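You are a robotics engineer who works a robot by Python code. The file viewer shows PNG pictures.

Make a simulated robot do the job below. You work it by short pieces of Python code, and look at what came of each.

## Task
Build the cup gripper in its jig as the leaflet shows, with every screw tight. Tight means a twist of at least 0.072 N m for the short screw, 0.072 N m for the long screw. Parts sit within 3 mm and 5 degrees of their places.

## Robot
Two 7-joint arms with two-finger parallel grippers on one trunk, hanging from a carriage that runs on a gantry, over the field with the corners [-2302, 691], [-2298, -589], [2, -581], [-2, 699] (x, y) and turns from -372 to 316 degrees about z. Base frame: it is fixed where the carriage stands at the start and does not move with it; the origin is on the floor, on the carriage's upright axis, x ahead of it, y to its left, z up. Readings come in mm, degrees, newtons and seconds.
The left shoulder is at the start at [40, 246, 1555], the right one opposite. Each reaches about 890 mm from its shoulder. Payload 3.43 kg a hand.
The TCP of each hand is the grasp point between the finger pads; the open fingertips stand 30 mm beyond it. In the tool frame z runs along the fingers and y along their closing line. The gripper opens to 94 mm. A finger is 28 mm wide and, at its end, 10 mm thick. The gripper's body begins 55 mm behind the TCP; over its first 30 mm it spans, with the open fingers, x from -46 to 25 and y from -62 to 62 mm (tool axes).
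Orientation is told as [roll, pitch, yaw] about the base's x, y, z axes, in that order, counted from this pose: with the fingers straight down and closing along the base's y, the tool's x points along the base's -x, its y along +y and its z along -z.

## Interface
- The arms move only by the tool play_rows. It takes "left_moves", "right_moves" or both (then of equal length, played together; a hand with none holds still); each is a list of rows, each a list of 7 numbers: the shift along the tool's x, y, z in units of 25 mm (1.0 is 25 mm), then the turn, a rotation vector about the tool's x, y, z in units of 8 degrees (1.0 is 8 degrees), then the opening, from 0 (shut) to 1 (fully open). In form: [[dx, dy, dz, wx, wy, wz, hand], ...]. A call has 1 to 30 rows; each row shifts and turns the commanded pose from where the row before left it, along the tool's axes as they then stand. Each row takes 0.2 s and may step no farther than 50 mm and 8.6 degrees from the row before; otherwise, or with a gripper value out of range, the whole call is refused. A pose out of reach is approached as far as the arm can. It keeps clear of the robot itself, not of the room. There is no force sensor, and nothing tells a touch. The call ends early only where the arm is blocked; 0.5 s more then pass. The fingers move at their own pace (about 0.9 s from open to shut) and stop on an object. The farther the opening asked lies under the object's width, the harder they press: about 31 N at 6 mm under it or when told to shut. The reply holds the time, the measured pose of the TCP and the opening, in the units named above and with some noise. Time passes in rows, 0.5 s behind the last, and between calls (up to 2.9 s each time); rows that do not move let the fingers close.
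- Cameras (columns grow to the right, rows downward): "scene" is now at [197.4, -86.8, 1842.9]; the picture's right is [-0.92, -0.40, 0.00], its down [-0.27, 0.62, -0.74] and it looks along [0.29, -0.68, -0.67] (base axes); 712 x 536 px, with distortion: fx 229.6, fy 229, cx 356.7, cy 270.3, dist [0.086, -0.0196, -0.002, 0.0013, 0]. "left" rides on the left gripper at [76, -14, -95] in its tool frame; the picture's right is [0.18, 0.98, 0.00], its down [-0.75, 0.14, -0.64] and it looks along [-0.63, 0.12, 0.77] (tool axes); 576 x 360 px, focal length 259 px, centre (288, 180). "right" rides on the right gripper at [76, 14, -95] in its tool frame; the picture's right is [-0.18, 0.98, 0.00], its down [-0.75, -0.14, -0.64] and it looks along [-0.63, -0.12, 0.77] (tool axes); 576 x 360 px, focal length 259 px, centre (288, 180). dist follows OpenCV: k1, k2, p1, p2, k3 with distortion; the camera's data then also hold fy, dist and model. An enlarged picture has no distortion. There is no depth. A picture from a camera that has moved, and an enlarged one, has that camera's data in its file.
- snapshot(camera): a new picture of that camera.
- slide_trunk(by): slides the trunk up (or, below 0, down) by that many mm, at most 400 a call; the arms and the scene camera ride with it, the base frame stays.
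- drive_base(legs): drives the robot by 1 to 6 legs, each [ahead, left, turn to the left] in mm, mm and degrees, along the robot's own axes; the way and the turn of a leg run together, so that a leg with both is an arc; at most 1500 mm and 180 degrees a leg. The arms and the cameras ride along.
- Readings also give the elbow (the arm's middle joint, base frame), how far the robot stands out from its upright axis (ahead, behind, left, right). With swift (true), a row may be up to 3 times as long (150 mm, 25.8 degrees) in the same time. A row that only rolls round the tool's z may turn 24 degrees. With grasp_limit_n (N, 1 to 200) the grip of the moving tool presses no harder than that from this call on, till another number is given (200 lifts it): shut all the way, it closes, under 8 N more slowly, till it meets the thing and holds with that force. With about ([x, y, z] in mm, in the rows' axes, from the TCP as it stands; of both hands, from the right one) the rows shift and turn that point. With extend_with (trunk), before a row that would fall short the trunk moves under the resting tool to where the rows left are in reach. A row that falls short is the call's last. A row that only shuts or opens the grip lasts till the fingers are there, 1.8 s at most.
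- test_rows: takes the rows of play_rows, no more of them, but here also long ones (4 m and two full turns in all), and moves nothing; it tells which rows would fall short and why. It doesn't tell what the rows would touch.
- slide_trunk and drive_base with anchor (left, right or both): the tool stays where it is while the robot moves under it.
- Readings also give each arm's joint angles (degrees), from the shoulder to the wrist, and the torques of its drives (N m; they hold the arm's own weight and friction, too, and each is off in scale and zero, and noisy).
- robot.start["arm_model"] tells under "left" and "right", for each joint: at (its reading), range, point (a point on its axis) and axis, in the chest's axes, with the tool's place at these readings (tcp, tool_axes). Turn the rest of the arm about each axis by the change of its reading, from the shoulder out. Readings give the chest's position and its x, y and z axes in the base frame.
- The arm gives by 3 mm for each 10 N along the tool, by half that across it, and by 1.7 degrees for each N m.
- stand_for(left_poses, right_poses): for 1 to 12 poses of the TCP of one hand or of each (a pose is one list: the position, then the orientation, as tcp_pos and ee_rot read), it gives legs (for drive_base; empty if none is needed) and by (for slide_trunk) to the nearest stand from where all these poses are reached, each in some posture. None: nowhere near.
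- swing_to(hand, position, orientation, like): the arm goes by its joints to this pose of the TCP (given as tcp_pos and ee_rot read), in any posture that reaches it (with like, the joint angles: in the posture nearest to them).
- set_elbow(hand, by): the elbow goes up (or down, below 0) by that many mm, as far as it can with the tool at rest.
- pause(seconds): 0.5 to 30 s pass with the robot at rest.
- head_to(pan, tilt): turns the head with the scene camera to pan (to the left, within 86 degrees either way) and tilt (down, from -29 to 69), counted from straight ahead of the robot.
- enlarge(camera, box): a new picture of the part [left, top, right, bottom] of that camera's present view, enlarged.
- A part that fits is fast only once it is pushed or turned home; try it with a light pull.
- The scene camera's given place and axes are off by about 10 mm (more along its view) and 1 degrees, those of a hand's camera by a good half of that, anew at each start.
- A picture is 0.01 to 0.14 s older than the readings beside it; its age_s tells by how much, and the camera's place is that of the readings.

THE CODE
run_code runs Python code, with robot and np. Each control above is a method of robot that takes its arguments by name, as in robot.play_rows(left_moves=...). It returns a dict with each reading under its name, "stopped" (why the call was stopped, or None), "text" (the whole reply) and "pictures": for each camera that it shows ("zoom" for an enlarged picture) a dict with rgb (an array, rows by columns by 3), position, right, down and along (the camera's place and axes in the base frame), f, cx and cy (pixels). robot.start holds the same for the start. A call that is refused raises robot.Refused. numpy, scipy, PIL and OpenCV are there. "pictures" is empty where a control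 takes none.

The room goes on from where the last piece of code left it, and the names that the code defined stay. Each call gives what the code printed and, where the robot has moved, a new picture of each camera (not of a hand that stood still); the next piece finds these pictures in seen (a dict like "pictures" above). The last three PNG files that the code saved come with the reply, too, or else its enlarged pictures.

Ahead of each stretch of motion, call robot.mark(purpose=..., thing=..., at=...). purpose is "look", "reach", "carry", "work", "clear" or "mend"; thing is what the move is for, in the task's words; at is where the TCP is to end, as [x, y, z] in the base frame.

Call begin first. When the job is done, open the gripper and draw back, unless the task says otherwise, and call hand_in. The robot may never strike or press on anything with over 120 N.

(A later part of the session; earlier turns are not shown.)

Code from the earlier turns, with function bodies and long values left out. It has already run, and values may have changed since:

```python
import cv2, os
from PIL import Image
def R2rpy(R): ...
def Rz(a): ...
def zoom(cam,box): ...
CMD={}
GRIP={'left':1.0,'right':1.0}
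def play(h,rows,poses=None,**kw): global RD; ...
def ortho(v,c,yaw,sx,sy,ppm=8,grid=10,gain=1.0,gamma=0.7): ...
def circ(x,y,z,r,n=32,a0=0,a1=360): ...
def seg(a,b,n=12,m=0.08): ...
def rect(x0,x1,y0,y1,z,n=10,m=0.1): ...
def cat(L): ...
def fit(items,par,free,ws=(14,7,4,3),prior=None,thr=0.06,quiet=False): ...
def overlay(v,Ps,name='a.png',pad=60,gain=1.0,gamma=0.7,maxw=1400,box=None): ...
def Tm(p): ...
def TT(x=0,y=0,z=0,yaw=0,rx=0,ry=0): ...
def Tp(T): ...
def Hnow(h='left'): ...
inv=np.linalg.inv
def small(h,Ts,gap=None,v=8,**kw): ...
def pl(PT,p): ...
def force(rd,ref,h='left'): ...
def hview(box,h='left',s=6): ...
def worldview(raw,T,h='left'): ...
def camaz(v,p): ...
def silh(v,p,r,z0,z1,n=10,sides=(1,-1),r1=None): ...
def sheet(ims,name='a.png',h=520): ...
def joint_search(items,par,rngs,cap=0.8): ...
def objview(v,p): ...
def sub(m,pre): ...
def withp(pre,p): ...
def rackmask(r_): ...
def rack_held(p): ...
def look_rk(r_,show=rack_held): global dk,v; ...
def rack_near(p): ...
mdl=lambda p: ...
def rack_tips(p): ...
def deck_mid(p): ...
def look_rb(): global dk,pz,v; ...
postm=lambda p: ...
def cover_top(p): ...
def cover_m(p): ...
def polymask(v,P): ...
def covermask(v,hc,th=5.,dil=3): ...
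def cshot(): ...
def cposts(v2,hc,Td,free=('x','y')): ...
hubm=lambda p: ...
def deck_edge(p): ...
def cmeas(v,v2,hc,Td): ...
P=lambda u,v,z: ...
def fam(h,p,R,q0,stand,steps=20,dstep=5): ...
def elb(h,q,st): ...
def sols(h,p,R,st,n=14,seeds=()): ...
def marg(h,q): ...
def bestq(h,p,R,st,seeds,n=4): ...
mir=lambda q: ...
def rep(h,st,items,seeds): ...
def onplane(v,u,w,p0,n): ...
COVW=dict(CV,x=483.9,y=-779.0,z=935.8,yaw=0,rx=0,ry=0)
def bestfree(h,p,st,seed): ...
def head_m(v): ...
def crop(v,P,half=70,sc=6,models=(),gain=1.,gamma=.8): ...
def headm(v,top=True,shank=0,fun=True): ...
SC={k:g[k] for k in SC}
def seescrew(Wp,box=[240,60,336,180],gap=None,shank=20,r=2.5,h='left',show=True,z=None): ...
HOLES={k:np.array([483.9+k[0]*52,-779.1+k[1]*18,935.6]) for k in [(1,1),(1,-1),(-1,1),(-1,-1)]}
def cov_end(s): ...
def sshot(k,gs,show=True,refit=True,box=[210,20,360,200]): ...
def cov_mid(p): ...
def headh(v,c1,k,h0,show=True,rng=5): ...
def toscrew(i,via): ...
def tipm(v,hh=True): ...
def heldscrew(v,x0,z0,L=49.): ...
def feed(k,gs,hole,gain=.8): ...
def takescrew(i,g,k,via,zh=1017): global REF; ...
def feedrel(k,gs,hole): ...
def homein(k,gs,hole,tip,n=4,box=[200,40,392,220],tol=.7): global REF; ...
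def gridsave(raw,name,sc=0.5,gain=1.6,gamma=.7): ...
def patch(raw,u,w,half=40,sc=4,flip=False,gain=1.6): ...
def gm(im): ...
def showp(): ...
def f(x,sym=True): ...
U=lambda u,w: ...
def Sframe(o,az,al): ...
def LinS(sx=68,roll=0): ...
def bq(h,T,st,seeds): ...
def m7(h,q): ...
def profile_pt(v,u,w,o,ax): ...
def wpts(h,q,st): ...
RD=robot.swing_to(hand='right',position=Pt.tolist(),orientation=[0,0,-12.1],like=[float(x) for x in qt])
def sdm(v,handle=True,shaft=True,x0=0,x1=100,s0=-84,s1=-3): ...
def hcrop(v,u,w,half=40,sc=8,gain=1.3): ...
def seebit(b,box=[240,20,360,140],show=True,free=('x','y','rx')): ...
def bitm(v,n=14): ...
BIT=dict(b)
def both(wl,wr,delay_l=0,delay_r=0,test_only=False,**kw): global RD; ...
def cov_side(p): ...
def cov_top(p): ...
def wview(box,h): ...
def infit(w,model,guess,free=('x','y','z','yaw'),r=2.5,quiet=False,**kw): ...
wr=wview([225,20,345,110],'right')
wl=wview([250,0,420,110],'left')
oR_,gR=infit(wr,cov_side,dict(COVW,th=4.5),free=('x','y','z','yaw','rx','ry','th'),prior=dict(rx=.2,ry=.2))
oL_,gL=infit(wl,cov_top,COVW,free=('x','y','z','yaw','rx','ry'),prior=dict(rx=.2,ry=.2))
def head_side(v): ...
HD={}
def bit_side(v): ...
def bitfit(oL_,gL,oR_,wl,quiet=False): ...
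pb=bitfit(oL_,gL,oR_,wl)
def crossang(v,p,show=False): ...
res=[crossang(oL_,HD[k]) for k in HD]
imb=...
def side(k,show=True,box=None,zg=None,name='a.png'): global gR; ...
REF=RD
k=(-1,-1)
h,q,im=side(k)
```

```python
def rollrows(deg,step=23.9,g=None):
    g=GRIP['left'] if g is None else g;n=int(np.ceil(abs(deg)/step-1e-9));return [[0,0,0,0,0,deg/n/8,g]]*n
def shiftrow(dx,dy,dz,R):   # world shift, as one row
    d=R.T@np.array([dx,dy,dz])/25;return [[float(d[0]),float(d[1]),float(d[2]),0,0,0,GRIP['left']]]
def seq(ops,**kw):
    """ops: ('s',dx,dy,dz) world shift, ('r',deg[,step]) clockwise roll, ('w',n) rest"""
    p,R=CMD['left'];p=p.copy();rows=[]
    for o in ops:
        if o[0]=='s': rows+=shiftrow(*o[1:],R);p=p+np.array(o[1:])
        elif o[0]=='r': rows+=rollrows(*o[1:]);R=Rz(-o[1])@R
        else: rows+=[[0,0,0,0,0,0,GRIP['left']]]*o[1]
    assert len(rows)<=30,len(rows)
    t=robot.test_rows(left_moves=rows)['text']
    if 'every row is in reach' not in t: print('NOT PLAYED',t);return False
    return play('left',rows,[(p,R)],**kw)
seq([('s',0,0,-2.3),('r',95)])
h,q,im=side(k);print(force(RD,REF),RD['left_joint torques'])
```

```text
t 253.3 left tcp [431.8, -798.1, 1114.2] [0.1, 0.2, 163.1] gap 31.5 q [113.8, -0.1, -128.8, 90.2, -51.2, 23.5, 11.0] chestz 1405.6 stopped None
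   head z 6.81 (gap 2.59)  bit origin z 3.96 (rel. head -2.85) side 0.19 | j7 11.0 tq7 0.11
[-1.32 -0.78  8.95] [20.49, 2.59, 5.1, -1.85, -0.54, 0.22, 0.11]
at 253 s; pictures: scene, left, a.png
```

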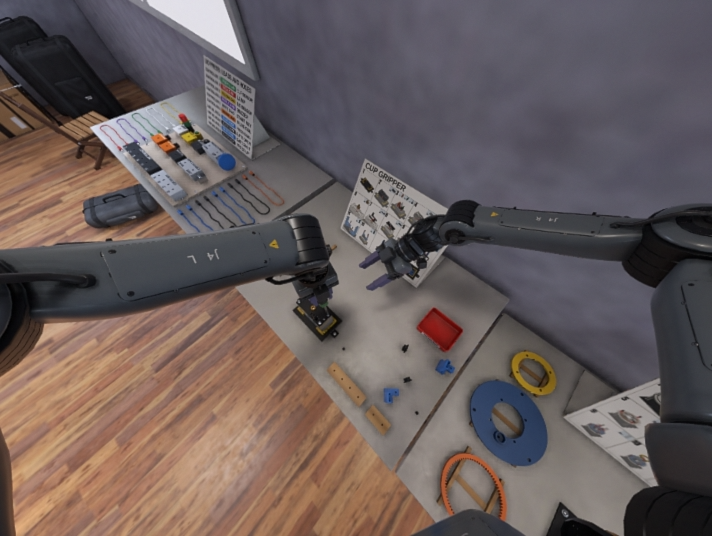

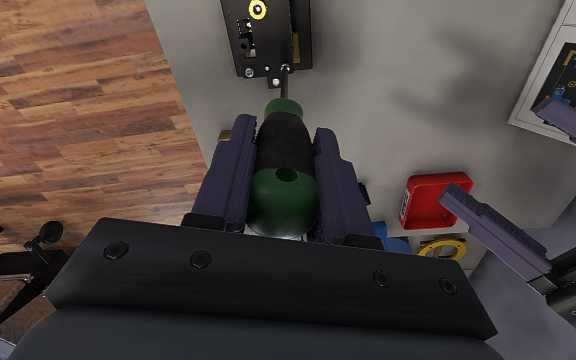

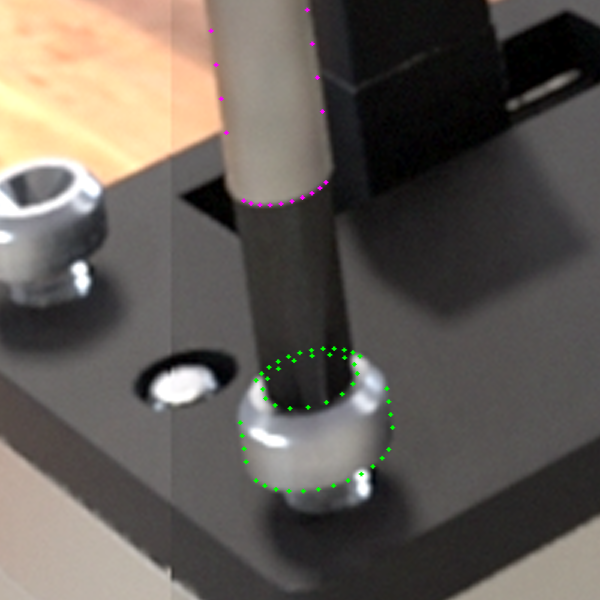

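```python
seq([('r',175)])
h,q,im=side(k);print(force(RD,REF),RD['left_joint torques'],RD["left joints allow a turn about the tool's z of"])
```

```text
t 255.3 left tcp [429.9, -797.9, 1112.9] [-0.1, 0.2, -12.1] gap 31.4 q [118.2, -3.5, -135.3, 91.6, -42.2, 27.1, -159.3] chestz 1405.7 stopped None
   head z 6.38 (gap 2.16)  bit origin z 3.30 (rel. head -3.08) side 0.13 | j7 -159.3 tq7 0.06
[-4.76 -0.51  7.31] [21.82, 3.12, 3.69, -4.34, -0.73, 0.1, 0.06] [20.0, -350.0]
at 255 s; pictures: scene, left, a.png
```

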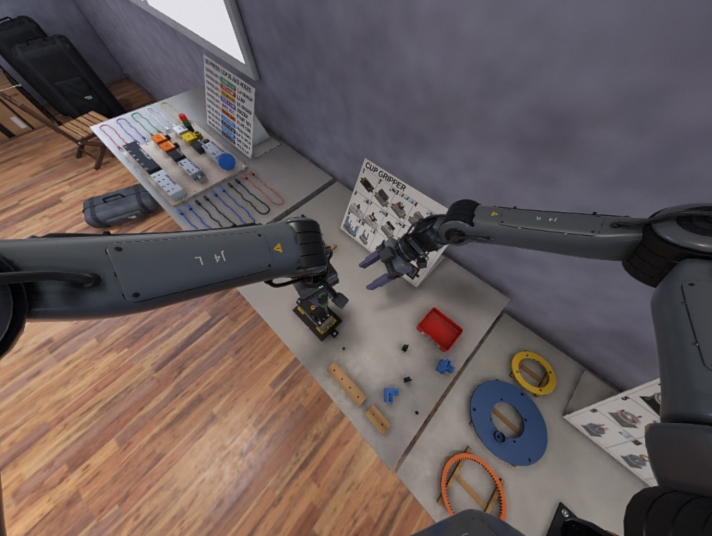

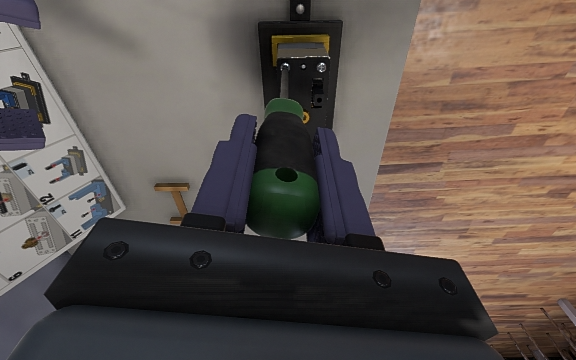

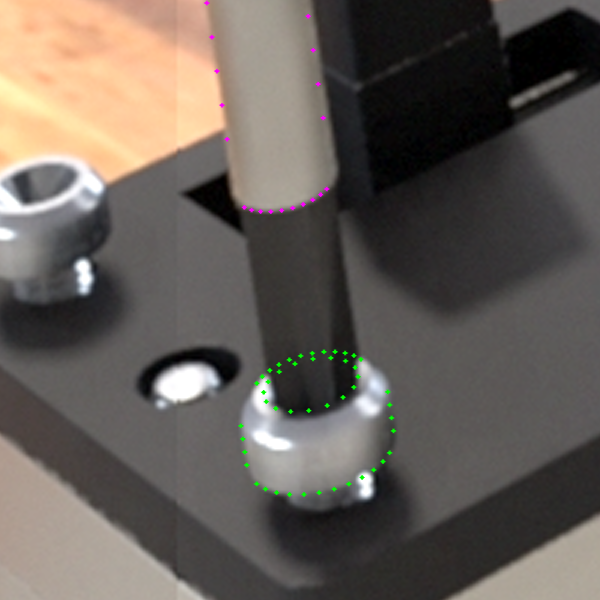

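```python
seq([('s',0,0,4),('s',0,0,4),('r',-270),('s',0,0,-4),('s',0,0,-2.6),('s',0,0,-1.8)])
h,q,im=side(k);print(force(RD,REF),RD['left_joint torques'])
vl,b=seebit(dict(BIT),box=[250,30,346,120],show=False,free=('x','y'))
```

```text
t 259.0 left tcp [431.0, -797.0, 1113.0] [-0.1, 0.4, -102.0] gap 31.4 q [102.4, 5.2, -112.6, 86.1, -69.8, 13.9, 96.4] chestz 1406.3 stopped None
   head z 6.33 (gap 2.11)  bit origin z 3.38 (rel. head -2.95) side -0.15 | j7 96.4 tq7 0.13
[0.48 0.41 8.3 ] [20.38, 0.78, 6.25, -1.86, -0.32, 0.13, 0.13]
fit: n 29 of 40 inl 25 med 0.56 x=0.92(0.08) y=0.08(0.06)
at 259 s; pictures: scene, left, a.png
```

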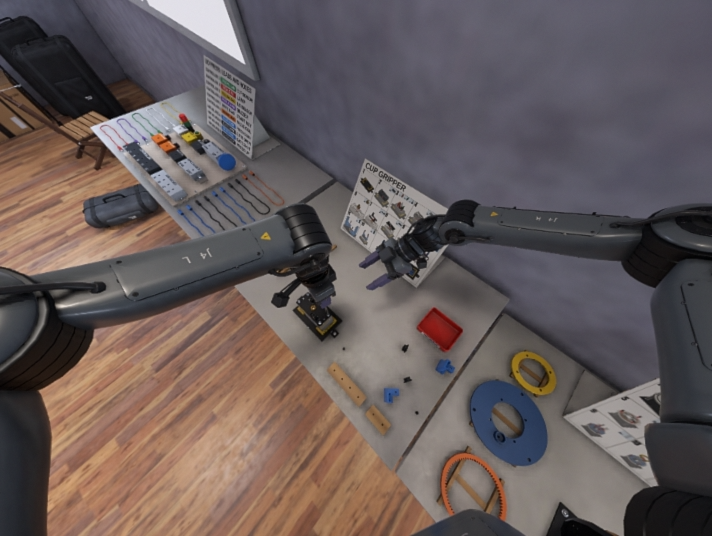

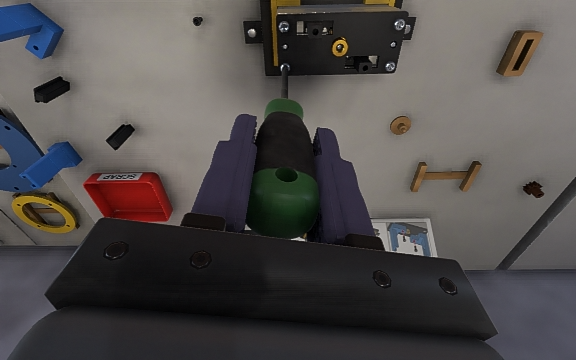

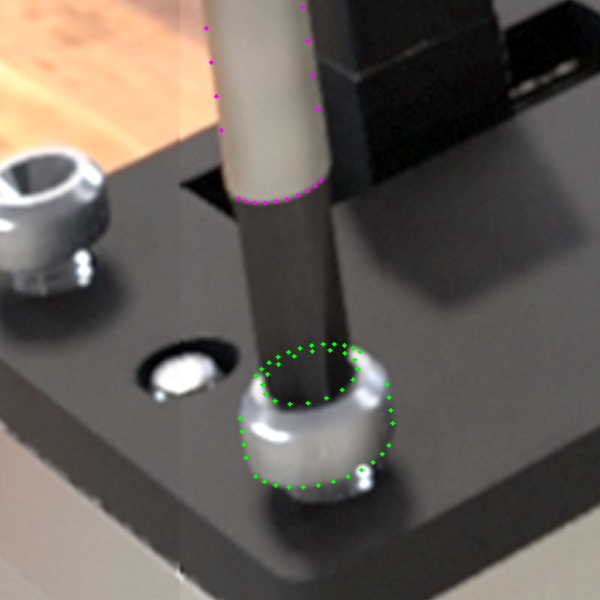

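```python
def cycle(k,dz=0.65,deg=270):
    ok=seq([('r',deg),('s',0,0,4),('s',0,0,4),('r',-deg),('s',0,0,-4),('s',0,0,-2.6),('s',0,0,-1.4-dz)])
    h,q,im=side(k,show=False);print('   F',force(RD,REF));return ok and q['z']-h['z']<-2.3,im
ims=[]
for i in range(2):
    ok,im=cycle(k);ims.append(im)
    if not ok:break
sheet(ims,h=600)
```

```text
t 265.2 left tcp [430.9, -796.8, 1112.5] [0.0, 0.2, -102.2] gap 31.4 q [101.5, 5.7, -111.1, 86.0, -71.1, 12.8, 95.7] chestz 1405.6 stopped None
   head z 5.76 (gap 1.54)  bit origin z 2.77 (rel. head -2.99) side 0.01 | j7 95.7 tq7 0.06
   F [0.58 0.19 4.99]
t 271.2 left tcp [431.1, -796.6, 1112.0] [-0.1, 0.2, -102.1] gap 31.4 q [102.0, 5.6, -111.6, 86.2, -70.6, 13.4, 96.0] chestz 1403.5 stopped None
   head z 4.29 (gap 0.07)  bit origin z 2.19 (rel. head -2.10) side -0.13 | j7 96.0 tq7 0.12
   F [0.82 0.05 6.95]
at 271 s; pictures: scene, a.png
```

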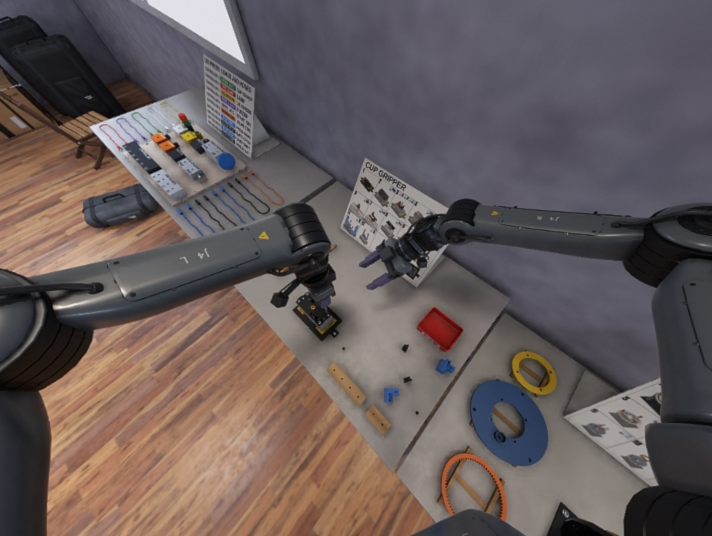

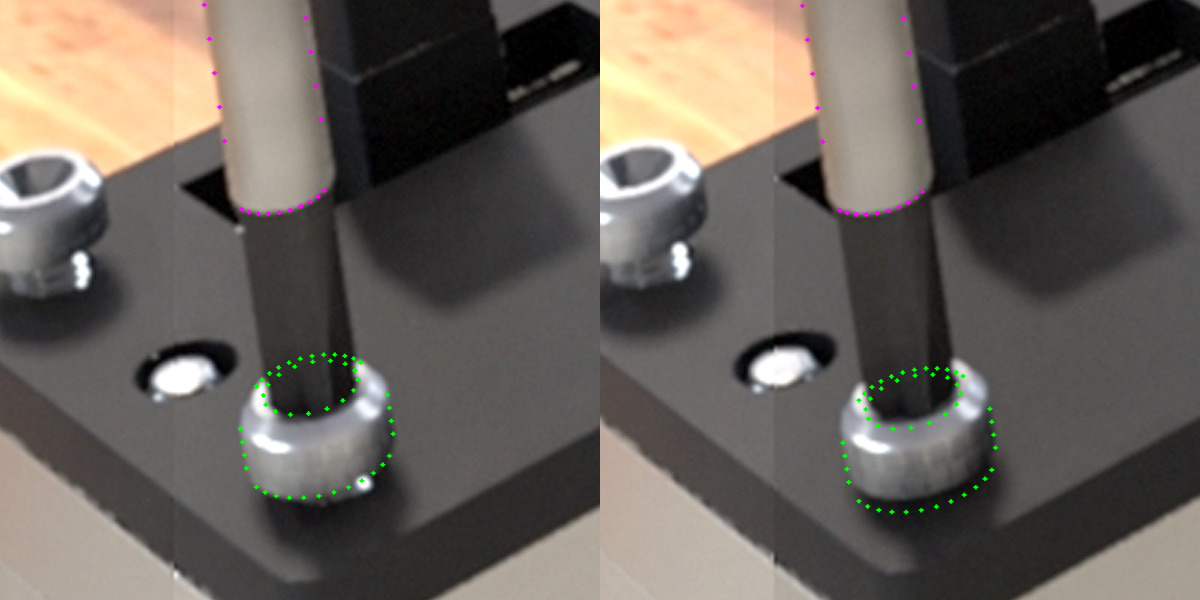

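```python
def head_near(v):
    def m(p):
        az,d=camaz(v,p);L=[silh(v,p,p['R'],-p['ch'],-p['hh']+.3,4),circ(0,0,-p['hh'],p['R'],14,az-60,az+60),circ(0,0,0,p['rf'],10,az-55,az+55)]
        return pl(cat(L),p)
    return m
def side(k,show=True,box=None,name='a.png',engaged=True,hd=None):
    global gR
    wr=wview([225,20,345,110] if box is None else box,'right')
    o,gR=infit(wr,cov_side,gR,free=('x','y','z'),r=1.5,quiet=True)
    hd=HD[k];zb=CMD['left'][0][2]+BIT['z']-935.8+2
    pb=dict(x=hd['x'],y=hd['y'],z=zb,yaw=0,rx=0,ry=0);mb=bit_side(o);az=np.radians(camaz(o,hd)[0]+90)
    mm=lambda p:mb(dict(pb,x=hd['x']+p['u']*np.cos(az),y=hd['y']+p['u']*np.sin(az),z=p['z']))
    q=joint_search([(o,mm)],dict(u=0,z=zb),dict(u=(2.5,.25),z=(4,.25)));q=fit([(o,mm)],q,['u','z'],ws=(3,2),quiet=True)
    m=head_near(o);h=joint_search([(o,m)],dict(hd,z=hd['z']-.3),dict(z=(.9,.1)),cap=1.5);h=fit([(o,m)],h,['z'],ws=(2,2),quiet=True);HD[k]=h
    print('   head z %.2f (gap %.2f)  bit z %.2f (rel. head %.2f) side %.2f | j7 %.1f tq7 %.2f'%(h['z'],h['z']-h['hh'],q['z'],q['z']-h['z'],q['u'],RD['left_joint angles'][6],RD['left_joint torques'][6]))
    im=crop(o,[hd['x'],hd['y'],hd['z']+5],100,3,[m(h),mm(q)],gain=1.6)[::-1,::-1]
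    if show: Image.fromarray(im).save(name)
    return h,q,im
def tq7(n=3):
    global RD
    L=[RD['left_joint torques'][6]]
    for i in range(n): RD=robot.pause(seconds=0.5);L.append(RD['left_joint torques'][6])
    print('   tq7',L,'mean %.3f'%np.mean(L));return np.mean(L)
HD[k]['z']=5.2;h,q,im=side(k)
seq([('r',270)]);h,q,im=side(k);print(force(RD,REF));tq7(4)
```

```text
head z 5.13 (gap 0.91)  bit z 2.19 (rel. head -2.94) side -0.14 | j7 96.0 tq7 0.12
t 274.1 left tcp [429.0, -796.8, 1111.2] [0.0, 0.0, -12.0] gap 31.4 q [119.0, -4.2, -136.6, 92.0, -40.3, 27.5, -158.1] chestz 1403.5 stopped None
   head z 4.59 (gap 0.37)  bit z 1.56 (rel. head -3.03) side -0.04 | j7 -158.1 tq7 0.09
[-4.81 -0.83  7.49]
   tq7 [0.09, 0.07, 0.2, 0.13, 0.14] mean 0.126
at 276 s; pictures: scene, left, a.png
```

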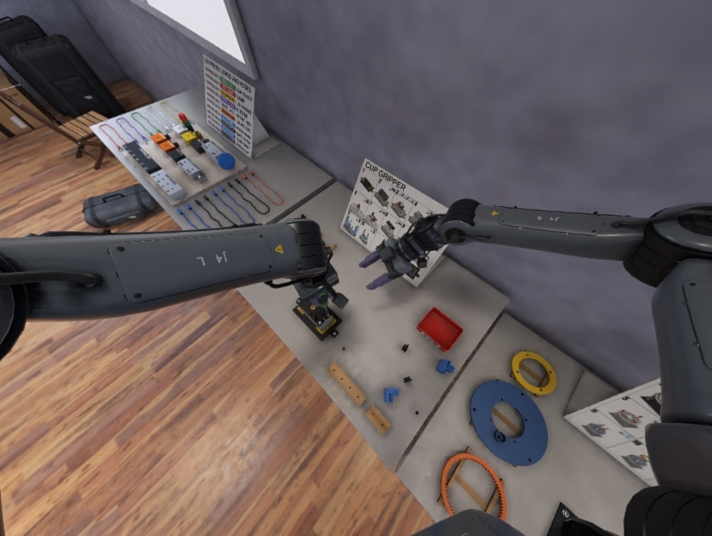

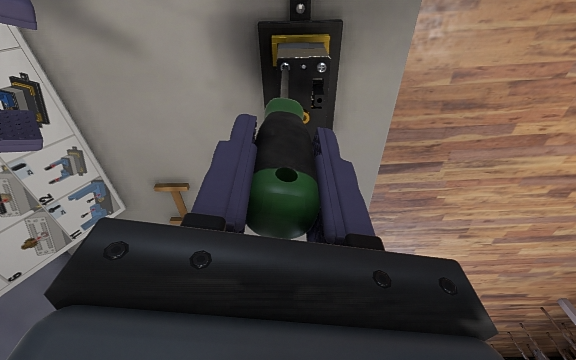

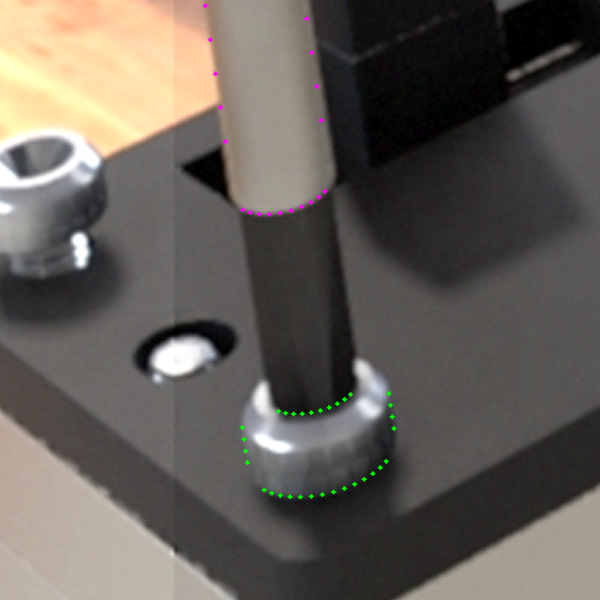

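```python
seq([('s',0,0,4),('s',0,0,4),('r',-270),('s',0,0,-4),('s',0,0,-2.6),('s',0,0,-2.0)])
h,q,im=side(k);print(force(RD,REF));assert q['z']-h['z']<-2.5
def creep(k,first,step,nmax,limit=10,thr=0.0):
    tot=0;log=[]
    for i in range(nmax):
        a=first if i==0 else step
        seq([('r',a)],**({'grasp_limit_n':limit} if i==0 else {}));tot+=a
        t=RD['left_joint torques'][6];h,q,im=side(k);log.append((tot,t,round(h['z'],2),round(q['z']-h['z'],2),RD['left_finger_gap']))
        if t<thr+0.03 or q['z']-h['z']>-2.4 or RD['stopped']: break
    print(log);return tot
tot=creep(k,70,12,10)
```

```text
t 279.9 left tcp [430.1, -796.7, 1111.1] [-0.1, 0.2, -102.3] gap 31.4 q [100.7, 6.0, -110.2, 85.8, -71.9, 12.2, 95.2] chestz 1405.1 stopped None
   head z 4.55 (gap 0.34)  bit z 5655.18 (rel. head 5650.63) side -0.00 | j7 95.2 tq7 0.24
[0.3  0.12 7.86]
Traceback (most recent call last):
  File "code205", line 2, in <module>
    h,q,im=side(k);print(force(RD,REF));assert q['z']-h['z']<-2.5
                                               ^^^^^^^^^^^^^^^^^^
AssertionError
at 280 s; pictures: scene, left, a.png
```

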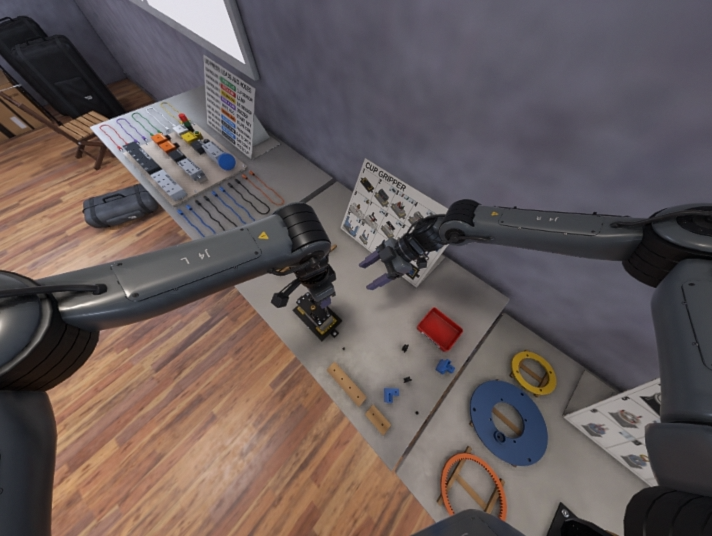

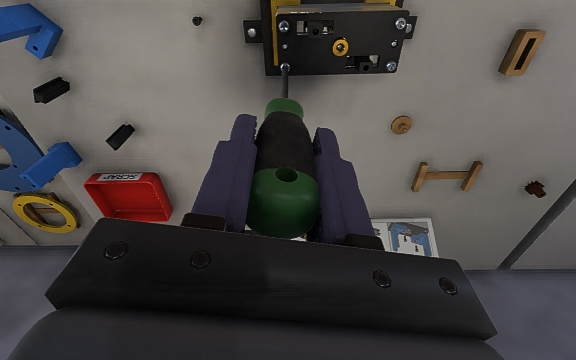

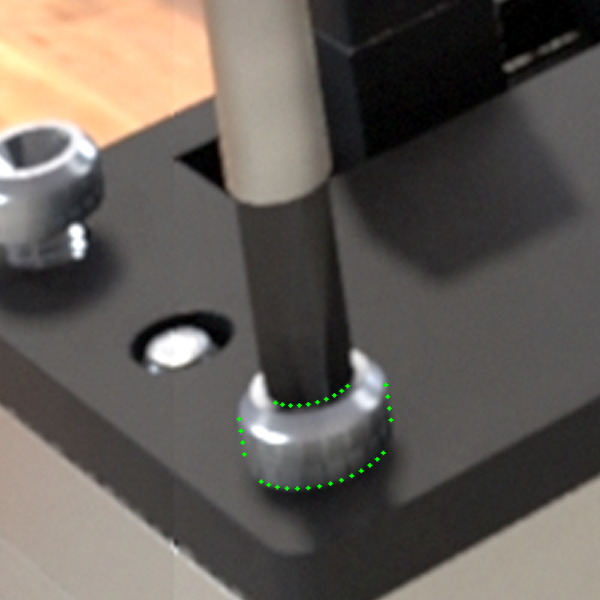

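```python
def side(k,show=True,box=None,name='a.png',zr=5,hr=.9):
    global gR
    wr=wview([225,20,345,110] if box is None else box,'right')
    o,gR=infit(wr,cov_side,gR,free=('x','y','z'),r=1.5,quiet=True)
    hd=HD[k];zb=CMD['left'][0][2]+BIT['z']-935.8+2
    pb=dict(x=hd['x'],y=hd['y'],z=zb,yaw=0,rx=0,ry=0);mb=bit_side(o);a0=camaz(o,hd)[0];az=np.radians(a0+90)
    pp=lambda p:dict(pb,x=hd['x']+p['u']*np.cos(az),y=hd['y']+p['u']*np.sin(az),z=p['z'])
    mm=lambda p:mb(pp(p));ring=lambda p:pl(circ(0,0,15.6,2.95,12,a0-55,a0+55),pp(p))
    q=joint_search([(o,mm)],dict(u=0,z=zb),dict(u=(2.5,.2)));q=joint_search([(o,ring)],q,dict(z=(zr,.15)),cap=2)
    q=fit([(o,mm)],q,['u','z'],ws=(2,2),quiet=True,prior=dict(z=3))
    m=head_near(o);h=joint_search([(o,m)],dict(hd,z=hd['z']-.3),dict(z=(hr,.1)),cap=1.5);h=fit([(o,m)],h,['z'],ws=(2,2),quiet=True);HD[k]=h
    print('   head z %.2f (gap %.2f)  bit z %.2f (rel. head %.2f) side %.2f | j7 %.1f tq7 %.2f'%(h['z'],h['z']-h['hh'],q['z'],q['z']-h['z'],q['u'],RD['left_joint angles'][6],RD['left_joint torques'][6]))
    im=crop(o,[hd['x'],hd['y'],hd['z']+5],100,3,[m(h),mm(q)],gain=1.6)[::-1,::-1]
    if show: Image.fromarray(im).save(name)
    return h,q,im
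h,q,im=side(k);assert q['z']-h['z']<-2.5
def creep(k,first,step,nmax,limit=10,thr=0.0):
    tot=0;log=[]
    for i in range(nmax):
        a=first if i==0 else step
        seq([('r',a)],**({'grasp_limit_n':limit} if i==0 and limit else {}));tot+=a
        t=RD['left_joint torques'][6];h,q,im=side(k);log.append((round(tot),t,round(h['z'],2),round(q['z']-h['z'],2),RD['left_finger_gap']))
        if t<thr+0.03 or q['z']-h['z']>-2.4 or RD['stopped']: break
    print(log);return tot
tot=creep(k,70,12,10)
```

```text
head z 4.56 (gap 0.34)  bit z 1.25 (rel. head -3.31) side -0.12 | j7 95.2 tq7 0.24
t 281.0 left tcp [429.6, -796.7, 1110.9] [0.0, 0.2, -172.1] gap 31.8 q [108.5, 3.0, -121.0, 88.7, -60.5, 18.9, 31.1] chestz 1404.0 stopped None
   head z 4.42 (gap 0.20)  bit z 1.41 (rel. head -3.00) side -0.13 | j7 31.1 tq7 0.11
t 281.7 left tcp [430.2, -796.5, 1111.2] [0.0, 0.2, 176.1] gap 31.8 q [109.5, 2.5, -122.5, 89.2, -58.7, 19.8, 20.3] chestz 1404.0 stopped None
   head z 4.42 (gap 0.20)  bit z 1.41 (rel. head -3.01) side -0.22 | j7 20.3 tq7 0.16
t 282.3 left tcp [430.8, -796.9, 1111.2] [-0.1, 0.0, 164.3] gap 31.8 q [111.2, 1.4, -125.2, 89.4, -55.6, 21.6, 9.9] chestz 1404.6 stopped None
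   head z 4.52 (gap 0.30)  bit z 1.10 (rel. head -3.42) side 0.15 | j7 9.9 tq7 0.08
t 282.8 left tcp [430.9, -796.7, 1111.2] [0.0, -0.1, 152.3] gap 31.8 q [112.4, 0.7, -126.9, 89.9, -53.4, 22.5, -1.1] chestz 1404.5 stopped None
   head z 4.43 (gap 0.21)  bit z 1.35 (rel. head -3.08) side -0.03 | j7 -1.1 tq7 0.18
t 283.4 left tcp [432.0, -796.3, 1111.6] [0.1, -0.2, 140.2] gap 31.8 q [113.5, -0.1, -128.7, 90.0, -51.2, 23.7, -12.2] chestz 1404.5 stopped None
   head z 4.34 (gap 0.12)  bit z 1.28 (rel. head -3.06) side 0.81 | j7 -12.2 tq7 0.23
t 284.1 left tcp [432.0, -796.7, 1111.5] [0.0, -0.2, 128.1] gap 31.7 q [113.8, -0.4, -129.1, 89.9, -50.8, 24.0, -23.9] chestz 1404.3 stopped None
   head z 4.32 (gap 0.11)  bit z 1.29 (rel. head -3.04) side 0.11 | j7 -23.9 tq7 0.08
t 284.7 left tcp [430.4, -797.1, 1110.5] [-0.2, 0.0, 116.3] gap 31.7 q [114.0, -0.7, -129.5, 90.1, -50.4, 23.9, -35.4] chestz 1405.7 stopped None
   head z 4.31 (gap 0.09)  bit z 1.23 (rel. head -3.08) side 0.01 | j7 -35.4 tq7 0.09
t 285.3 left tcp [430.4, -796.8, 1110.5] [-0.1, -0.1, 104.1] gap 31.7 q [113.6, -0.2, -128.6, 90.2, -51.3, 23.5, -47.9] chestz 1404.0 stopped None
   head z 4.25 (gap 0.04)  bit z 1.21 (rel. head -3.04) side -0.06 | j7 -47.9 tq7 0.15
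t 285.9 left tcp [430.9, -797.1, 1110.4] [0.2, -0.2, 92.1] gap 31.7 q [114.8, -1.1, -130.5, 90.3, -49.0, 24.7, -58.9] chestz 1404.0 stopped None
   head z 4.26 (gap 0.04)  bit z 1.20 (rel. head -3.07) side 0.14 | j7 -58.9 tq7 0.06
t 286.4 left tcp [430.4, -796.9, 1110.4] [-0.2, -0.1, 80.2] gap 31.7 q [114.8, -1.1, -130.4, 90.5, -49.1, 24.4, -70.7] chestz 1404.2 stopped None
   head z 4.24 (gap 0.02)  bit z 1.14 (rel. head -3.11) side 0.32 | j7 -70.7 tq7 0.08
[(70, 0.11, 4.42, -3.0, 31.8), (82, 0.16, 4.42, -3.01, 31.8), (94, 0.08, 4.52, -3.42, 31.8), (106, 0.18, 4.43, -3.08, 31.8), (118, 0.23, 4.34, -3.06, 31.8), (130, 0.08, 4.32, -3.04, 31.7), (142, 0.09, 4.31, -3.08, 31.7), (154, 0.15, 4.25, -3.04, 31.7), (166, 0.06, 4.26, -3.07, 31.7), (178, 0.08, 4.24, -3.11, 31.7)]
at 286 s; pictures: scene, left, a.png
```

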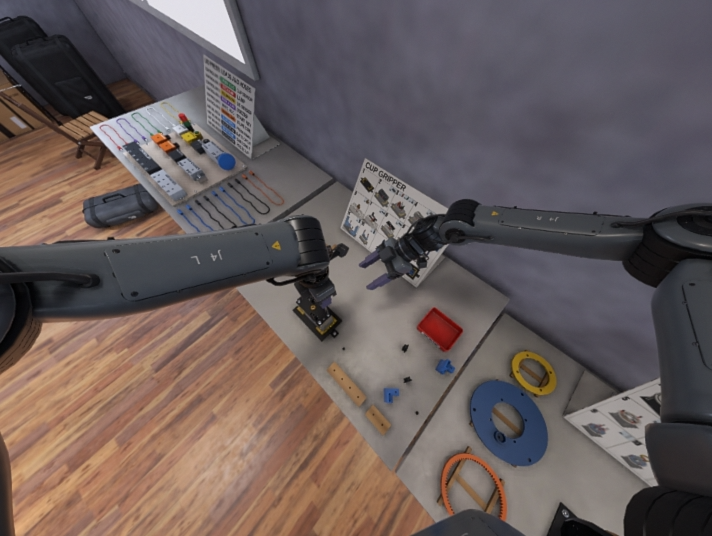

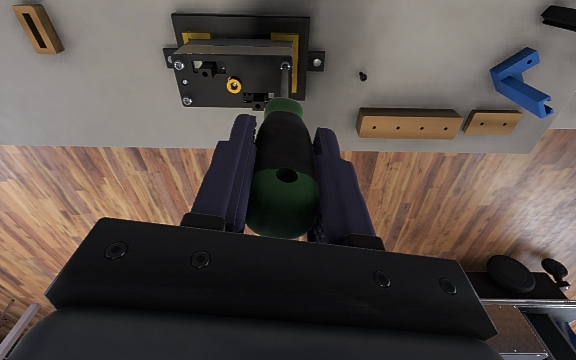

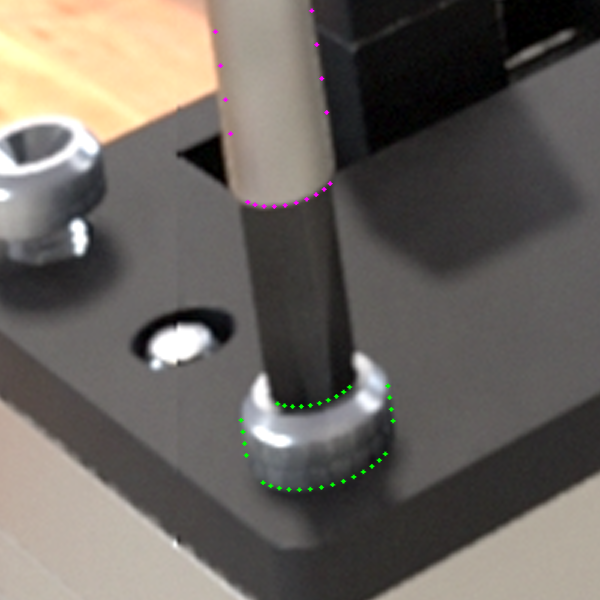

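```python
def holepos():
    z=zoom('left',[262,158,310,188]);im=z['rgb'].astype(float);g=im[...,1];t=np.percentile(g,8);m=cv2.morphologyEx((g<=t).astype(np.uint8),cv2.MORPH_OPEN,np.ones((5,5)))
    return z['rgb']
HP0=holepos()
def creep(k,first,step,nmax,limit=10,thr=0.0):
    tot=0;log=[]
    for i in range(nmax):
        a=first if i==0 else step
        if RD['left_joint angles'][6]-a<-168: print('end of stroke');break
        seq([('r',a)],**({'grasp_limit_n':limit} if i==0 and limit else {}));tot+=a
        t=RD['left_joint torques'][6];h,q,im=side(k);log.append((round(tot),t,round(h['z'],2),round(q['z']-h['z'],2),RD['left_finger_gap']))
        if t<thr+0.03 or q['z']-h['z']>-2.4 or RD['stopped']: break
    print(log);return tot
tot+=creep(k,12,12,7,limit=None)
sheet([HP0,holepos()],'b.png',h=360)
```

```text
t 287.1 left tcp [431.4, -796.9, 1110.8] [0.0, -0.1, 68.0] gap 31.7 q [113.6, -0.3, -129.1, 90.2, -50.8, 23.5, -84.0] chestz 1406.2 stopped None
   head z 4.25 (gap 0.03)  bit z 1.16 (rel. head -3.09) side 0.29 | j7 -84.0 tq7 0.16
t 287.7 left tcp [431.0, -796.2, 1110.1] [0.0, -0.3, 56.1] gap 31.7 q [114.1, -0.9, -129.7, 90.2, -50.1, 24.0, -95.2] chestz 1405.7 stopped None
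   head z 4.24 (gap 0.02)  bit z 1.10 (rel. head -3.14) side -0.06 | j7 -95.2 tq7 0.21
t 288.2 left tcp [431.8, -797.1, 1111.3] [-0.2, -0.1, 44.1] gap 31.7 q [114.1, -0.3, -129.0, 90.6, -50.7, 23.6, -107.6] chestz 1402.7 stopped None
   head z 4.23 (gap 0.02)  bit z 0.80 (rel. head -3.43) side 0.27 | j7 -107.6 tq7 0.09
t 289.1 left tcp [430.8, -798.3, 1111.6] [0.4, 0.1, 31.9] gap 31.7 q [115.2, -1.4, -131.0, 90.4, -48.4, 25.2, -118.6] chestz 1402.7 stopped None
   head z 4.24 (gap 0.02)  bit z 1.10 (rel. head -3.14) side 0.12 | j7 -118.6 tq7 0.10
t 289.7 left tcp [430.0, -797.3, 1111.3] [0.1, -0.2, 19.8] gap 31.7 q [114.3, -0.7, -129.8, 90.6, -49.8, 23.8, -131.3] chestz 1404.6 stopped None
   head z 4.23 (gap 0.01)  bit z 1.06 (rel. head -3.17) side 0.03 | j7 -131.3 tq7 0.11
t 290.3 left tcp [430.5, -797.3, 1111.2] [0.0, 0.1, 7.9] gap 31.7 q [115.5, -1.6, -131.8, 90.8, -47.2, 25.1, -142.1] chestz 1404.7 stopped None
   head z 4.14 (gap -0.08)  bit z 1.02 (rel. head -3.12) side -0.06 | j7 -142.1 tq7 0.15
t 290.8 left tcp [429.9, -797.3, 1111.2] [0.0, 0.0, -3.6] gap 31.7 q [116.9, -2.7, -133.7, 91.4, -44.6, 25.8, -152.1] chestz 1404.7 stopped None
   head z 4.03 (gap -0.18)  bit z 0.71 (rel. head -3.33) side 0.00 | j7 -152.1 tq7 0.12
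[(12, 0.16, 4.25, -3.09, 31.7), (24, 0.21, 4.24, -3.14, 31.7), (36, 0.09, 4.23, -3.43, 31.7), (48, 0.1, 4.24, -3.14, 31.7), (60, 0.11, 4.23, -3.17, 31.7), (72, 0.15, 4.14, -3.12, 31.7), (84, 0.12, 4.03, -3.33, 31.7)]
at 291 s; pictures: scene, left, a.png, b.png
```

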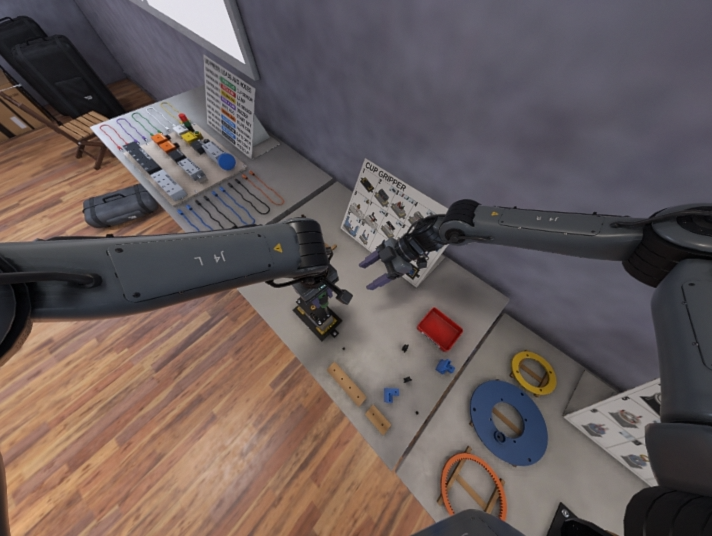

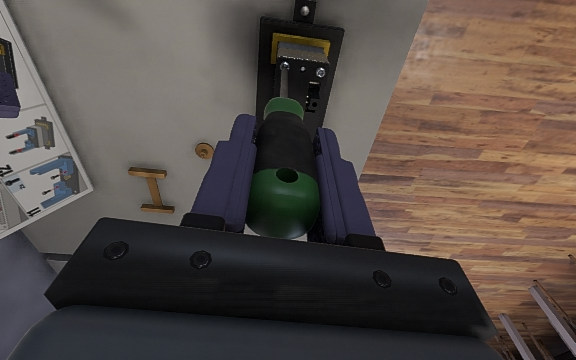

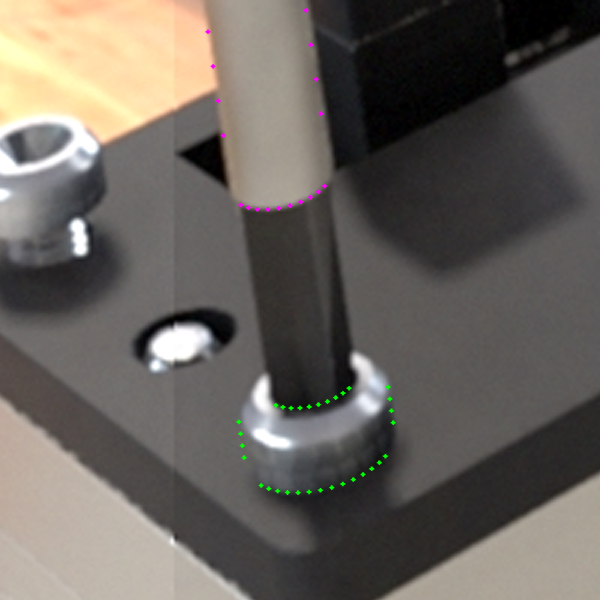

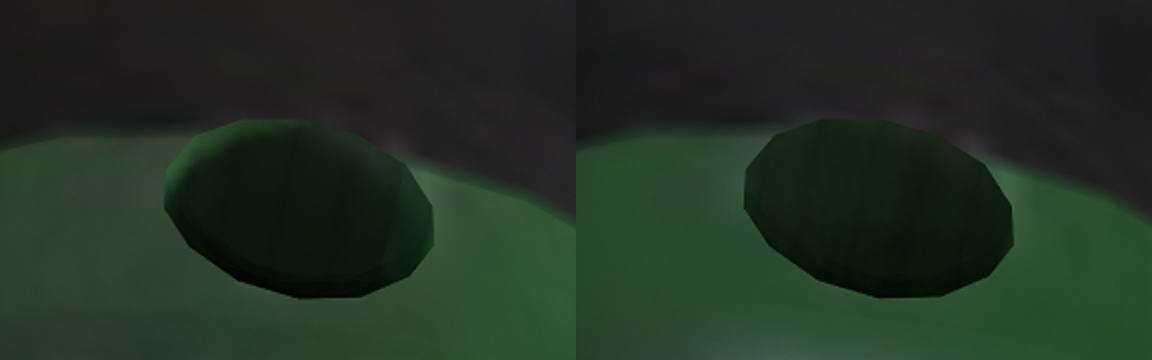

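```python
seq([('s',0,0,4),('s',0,0,4),('r',-270),('s',0,0,-4),('s',0,0,-2.6),('s',0,0,-1.9)])
h,q,im=side(k);print(force(RD,REF));assert q['z']-h['z']<-2.5
tot5=tot;tot=creep(k,24,12,10,limit=None)
sheet([HP0,holepos()],'b.png',h=360)
```

```text
t 294.5 left tcp [431.2, -796.9, 1108.8] [0.1, 0.1, -94.3] gap 31.7 q [101.8, 5.6, -111.7, 86.2, -70.4, 13.1, 103.9] chestz 1404.2 stopped None
   head z 4.00 (gap -0.22)  bit z 0.61 (rel. head -3.39) side 0.28 | j7 103.9 tq7 0.16
[ 0.99 -0.97  6.97]
t 295.2 left tcp [432.4, -796.3, 1110.8] [-0.1, 0.1, -117.9] gap 31.7 q [104.4, 4.8, -115.5, 87.0, -66.6, 15.7, 81.8] chestz 1404.2 stopped None
   head z 4.02 (gap -0.20)  bit z 0.56 (rel. head -3.46) side 0.38 | j7 81.8 tq7 0.12
t 295.8 left tcp [431.8, -795.2, 1110.5] [0.3, 0.0, -129.8] gap 31.7 q [105.5, 4.6, -116.9, 87.9, -64.9, 16.1, 71.0] chestz 1404.1 stopped None
   head z 4.01 (gap -0.21)  bit z 0.57 (rel. head -3.44) side 0.26 | j7 71.0 tq7 0.12
t 296.5 left tcp [431.2, -797.8, 1110.1] [0.1, 0.1, -142.0] gap 31.7 q [106.6, 3.8, -118.5, 88.0, -63.4, 17.2, 59.7] chestz 1404.2 stopped None
   head z 4.03 (gap -0.19)  bit z 0.55 (rel. head -3.48) side 0.20 | j7 59.7 tq7 0.12
t 297.0 left tcp [431.3, -795.0, 1110.6] [0.2, 0.2, -153.9] gap 31.7 q [108.4, 3.3, -120.9, 88.8, -60.5, 18.7, 49.2] chestz 1402.7 stopped None
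   head z 3.96 (gap -0.26)  bit z 0.59 (rel. head -3.36) side 0.17 | j7 49.2 tq7 0.01
[(24, 0.12, 4.02, -3.46, 31.7), (36, 0.12, 4.01, -3.44, 31.7), (48, 0.12, 4.03, -3.48, 31.7), (60, 0.01, 3.96, -3.36, 31.7)]
at 297 s; pictures: scene, left, a.png, b.png
```

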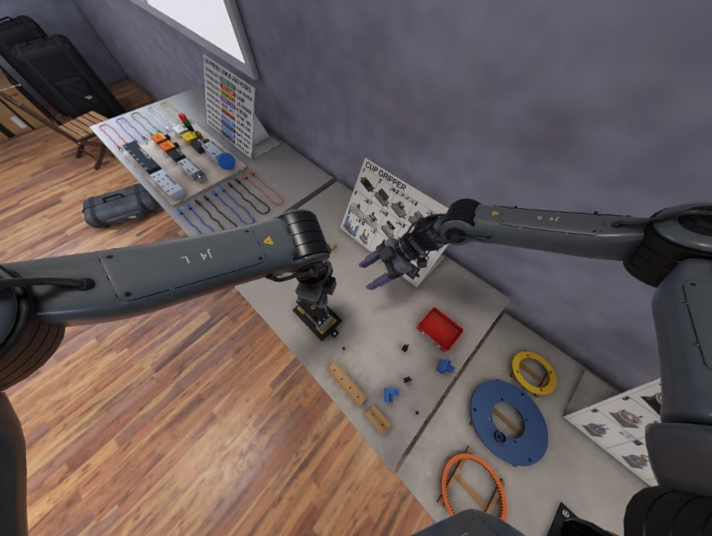

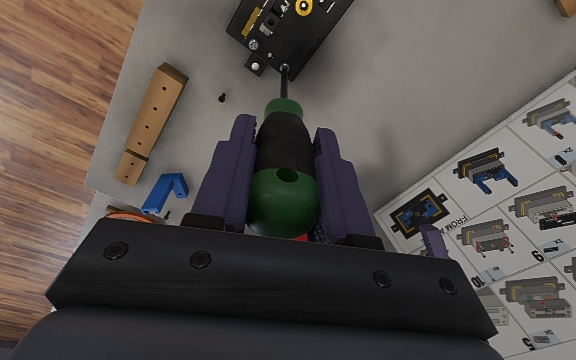

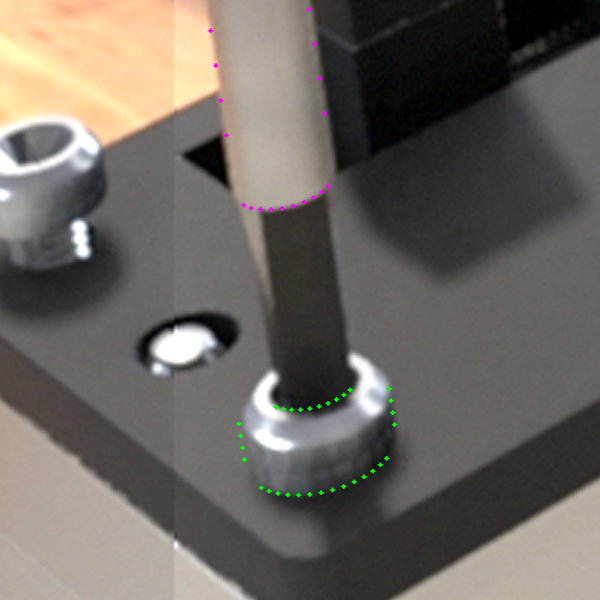

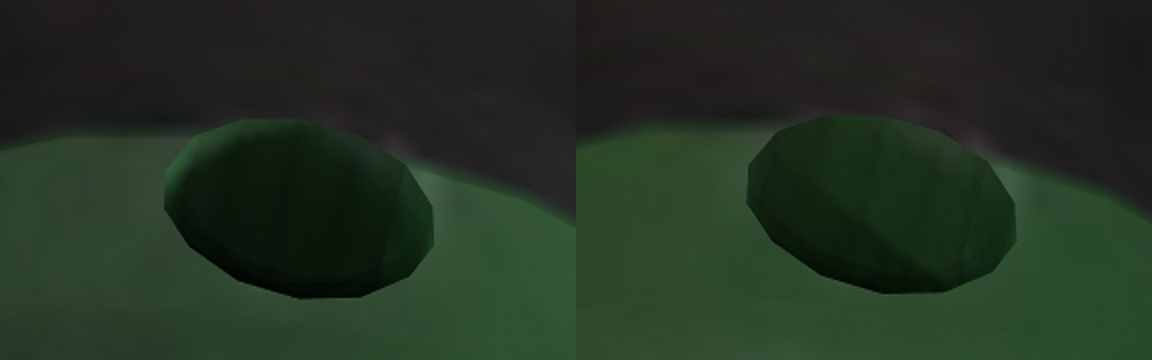

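```python
tq7(6);print(RD['left_ee_rot'],R2rpy(CMD['left'][1]))
```

```text
tq7 [0.01, 0.08, 0.12, 0.19, 0.02, 0.12, 0.12] mean 0.094
[0.2, 0.2, -154.0] [   0.    0. -154.]
at 300 s; pictures: scene
```

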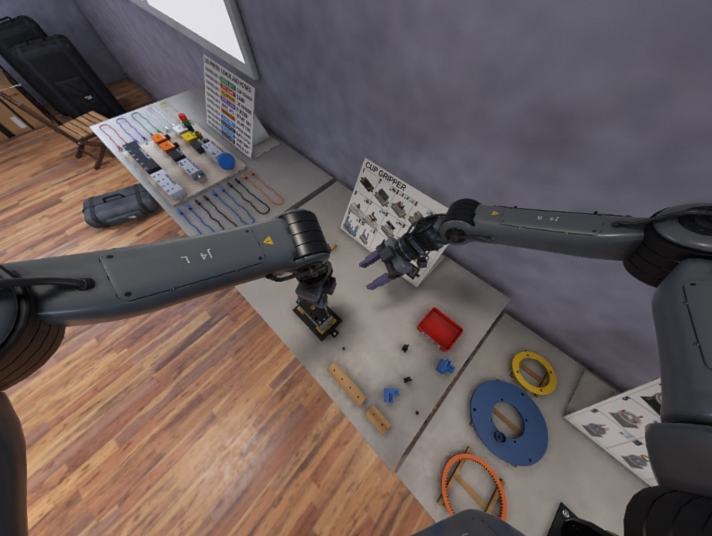

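```python
def holexy():
    im=holepos().astype(np.float32);g=cv2.GaussianBlur(np.log(im[...,1]+8),(0,0),2)
    gx=cv2.Sobel(g,cv2.CV_32F,1,0);prof=gx[185:215].mean(0);pr2=gx[205:235].mean(0)
    l=int(np.argmin(prof[:300]));r=300+int(np.argmax(pr2[300:]));gy=cv2.Sobel(g,cv2.CV_32F,0,1)[:,(l+r)//2+10:(l+r)//2+40].mean(1);b=230+int(np.argmax(gy[230:]))
    return (l+r)/2,r-l,b
print(holexy())
def creep(k,first,step,nmax,limit=10,thr=-0.02):
    tot=0;log=[];last=.12
    for i in range(nmax):
        a=first if i==0 else step
        if RD['left_joint angles'][6]-a<-168: print('end of stroke');break
        seq([('r',a)],**({'grasp_limit_n':limit} if i==0 and limit else {}));tot+=a
        t=RD['left_joint torques'][6];h,q,im=side(k);hx=holexy();log.append((round(tot),t,round(h['z'],2),round(q['z']-h['z'],2),RD['left_finger_gap'],hx))
        if t<thr or t+last<0.07 or q['z']-h['z']>-2.4 or RD['stopped'] or abs(hx[0]-HX0)>15: break
        last=t
    for l in log:print(l)
    return tot
HX0=holexy()[0]
tot+=creep(k,12,12,8,limit=None);print(tot)
```

```text
(305.0, 268, 293)
t 300.9 left tcp [431.6, -796.3, 1110.8] [-0.1, 0.1, -166.0] gap 31.7 q [109.4, 2.5, -122.5, 88.7, -58.8, 20.1, 37.8] chestz 1402.8 stopped None
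   head z 3.96 (gap -0.26)  bit z 0.50 (rel. head -3.46) side 0.43 | j7 37.8 tq7 0.09
t 301.5 left tcp [432.5, -798.5, 1109.1] [-0.3, 0.1, -178.0] gap 31.7 q [110.5, 1.5, -124.2, 88.7, -57.1, 21.3, 26.8] chestz 1402.7 stopped None
   head z 3.92 (gap -0.30)  bit z 0.54 (rel. head -3.38) side 0.36 | j7 26.8 tq7 0.10
t 302.0 left tcp [432.9, -798.3, 1109.1] [-0.1, -0.1, 170.3] gap 31.7 q [112.0, 0.5, -126.8, 89.2, -53.8, 22.7, 16.6] chestz 1405.2 stopped None
   head z 4.01 (gap -0.21)  bit z 0.72 (rel. head -3.29) side 0.41 | j7 16.6 tq7 0.07
t 302.8 left tcp [431.2, -797.5, 1110.3] [-0.2, 0.2, 158.1] gap 31.7 q [113.3, -0.2, -128.5, 90.1, -51.7, 23.2, 5.9] chestz 1405.2 stopped None
   head z 4.04 (gap -0.18)  bit z 0.69 (rel. head -3.35) side 0.13 | j7 5.9 tq7 0.00
t 303.4 left tcp [431.1, -795.5, 1109.4] [0.1, 0.3, 146.3] gap 31.7 q [113.6, 0.2, -128.4, 90.6, -51.4, 23.0, -5.7] chestz 1404.3 stopped None
   head z 4.07 (gap -0.15)  bit z 0.73 (rel. head -3.33) side -0.02 | j7 -5.7 tq7 -0.06
(12, 0.09, 3.96, -3.46, 31.7, (304.0, 268, 294))
(24, 0.1, 3.92, -3.38, 31.7, (303.5, 267, 294))
(36, 0.07, 4.01, -3.29, 31.7, (303.0, 268, 295))
(48, 0.0, 4.04, -3.35, 31.7, (302.0, 268, 296))
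(60, -0.06, 4.07, -3.33, 31.7, (302.0, 268, 297))
120
at 303 s; pictures: scene, left, a.png
```

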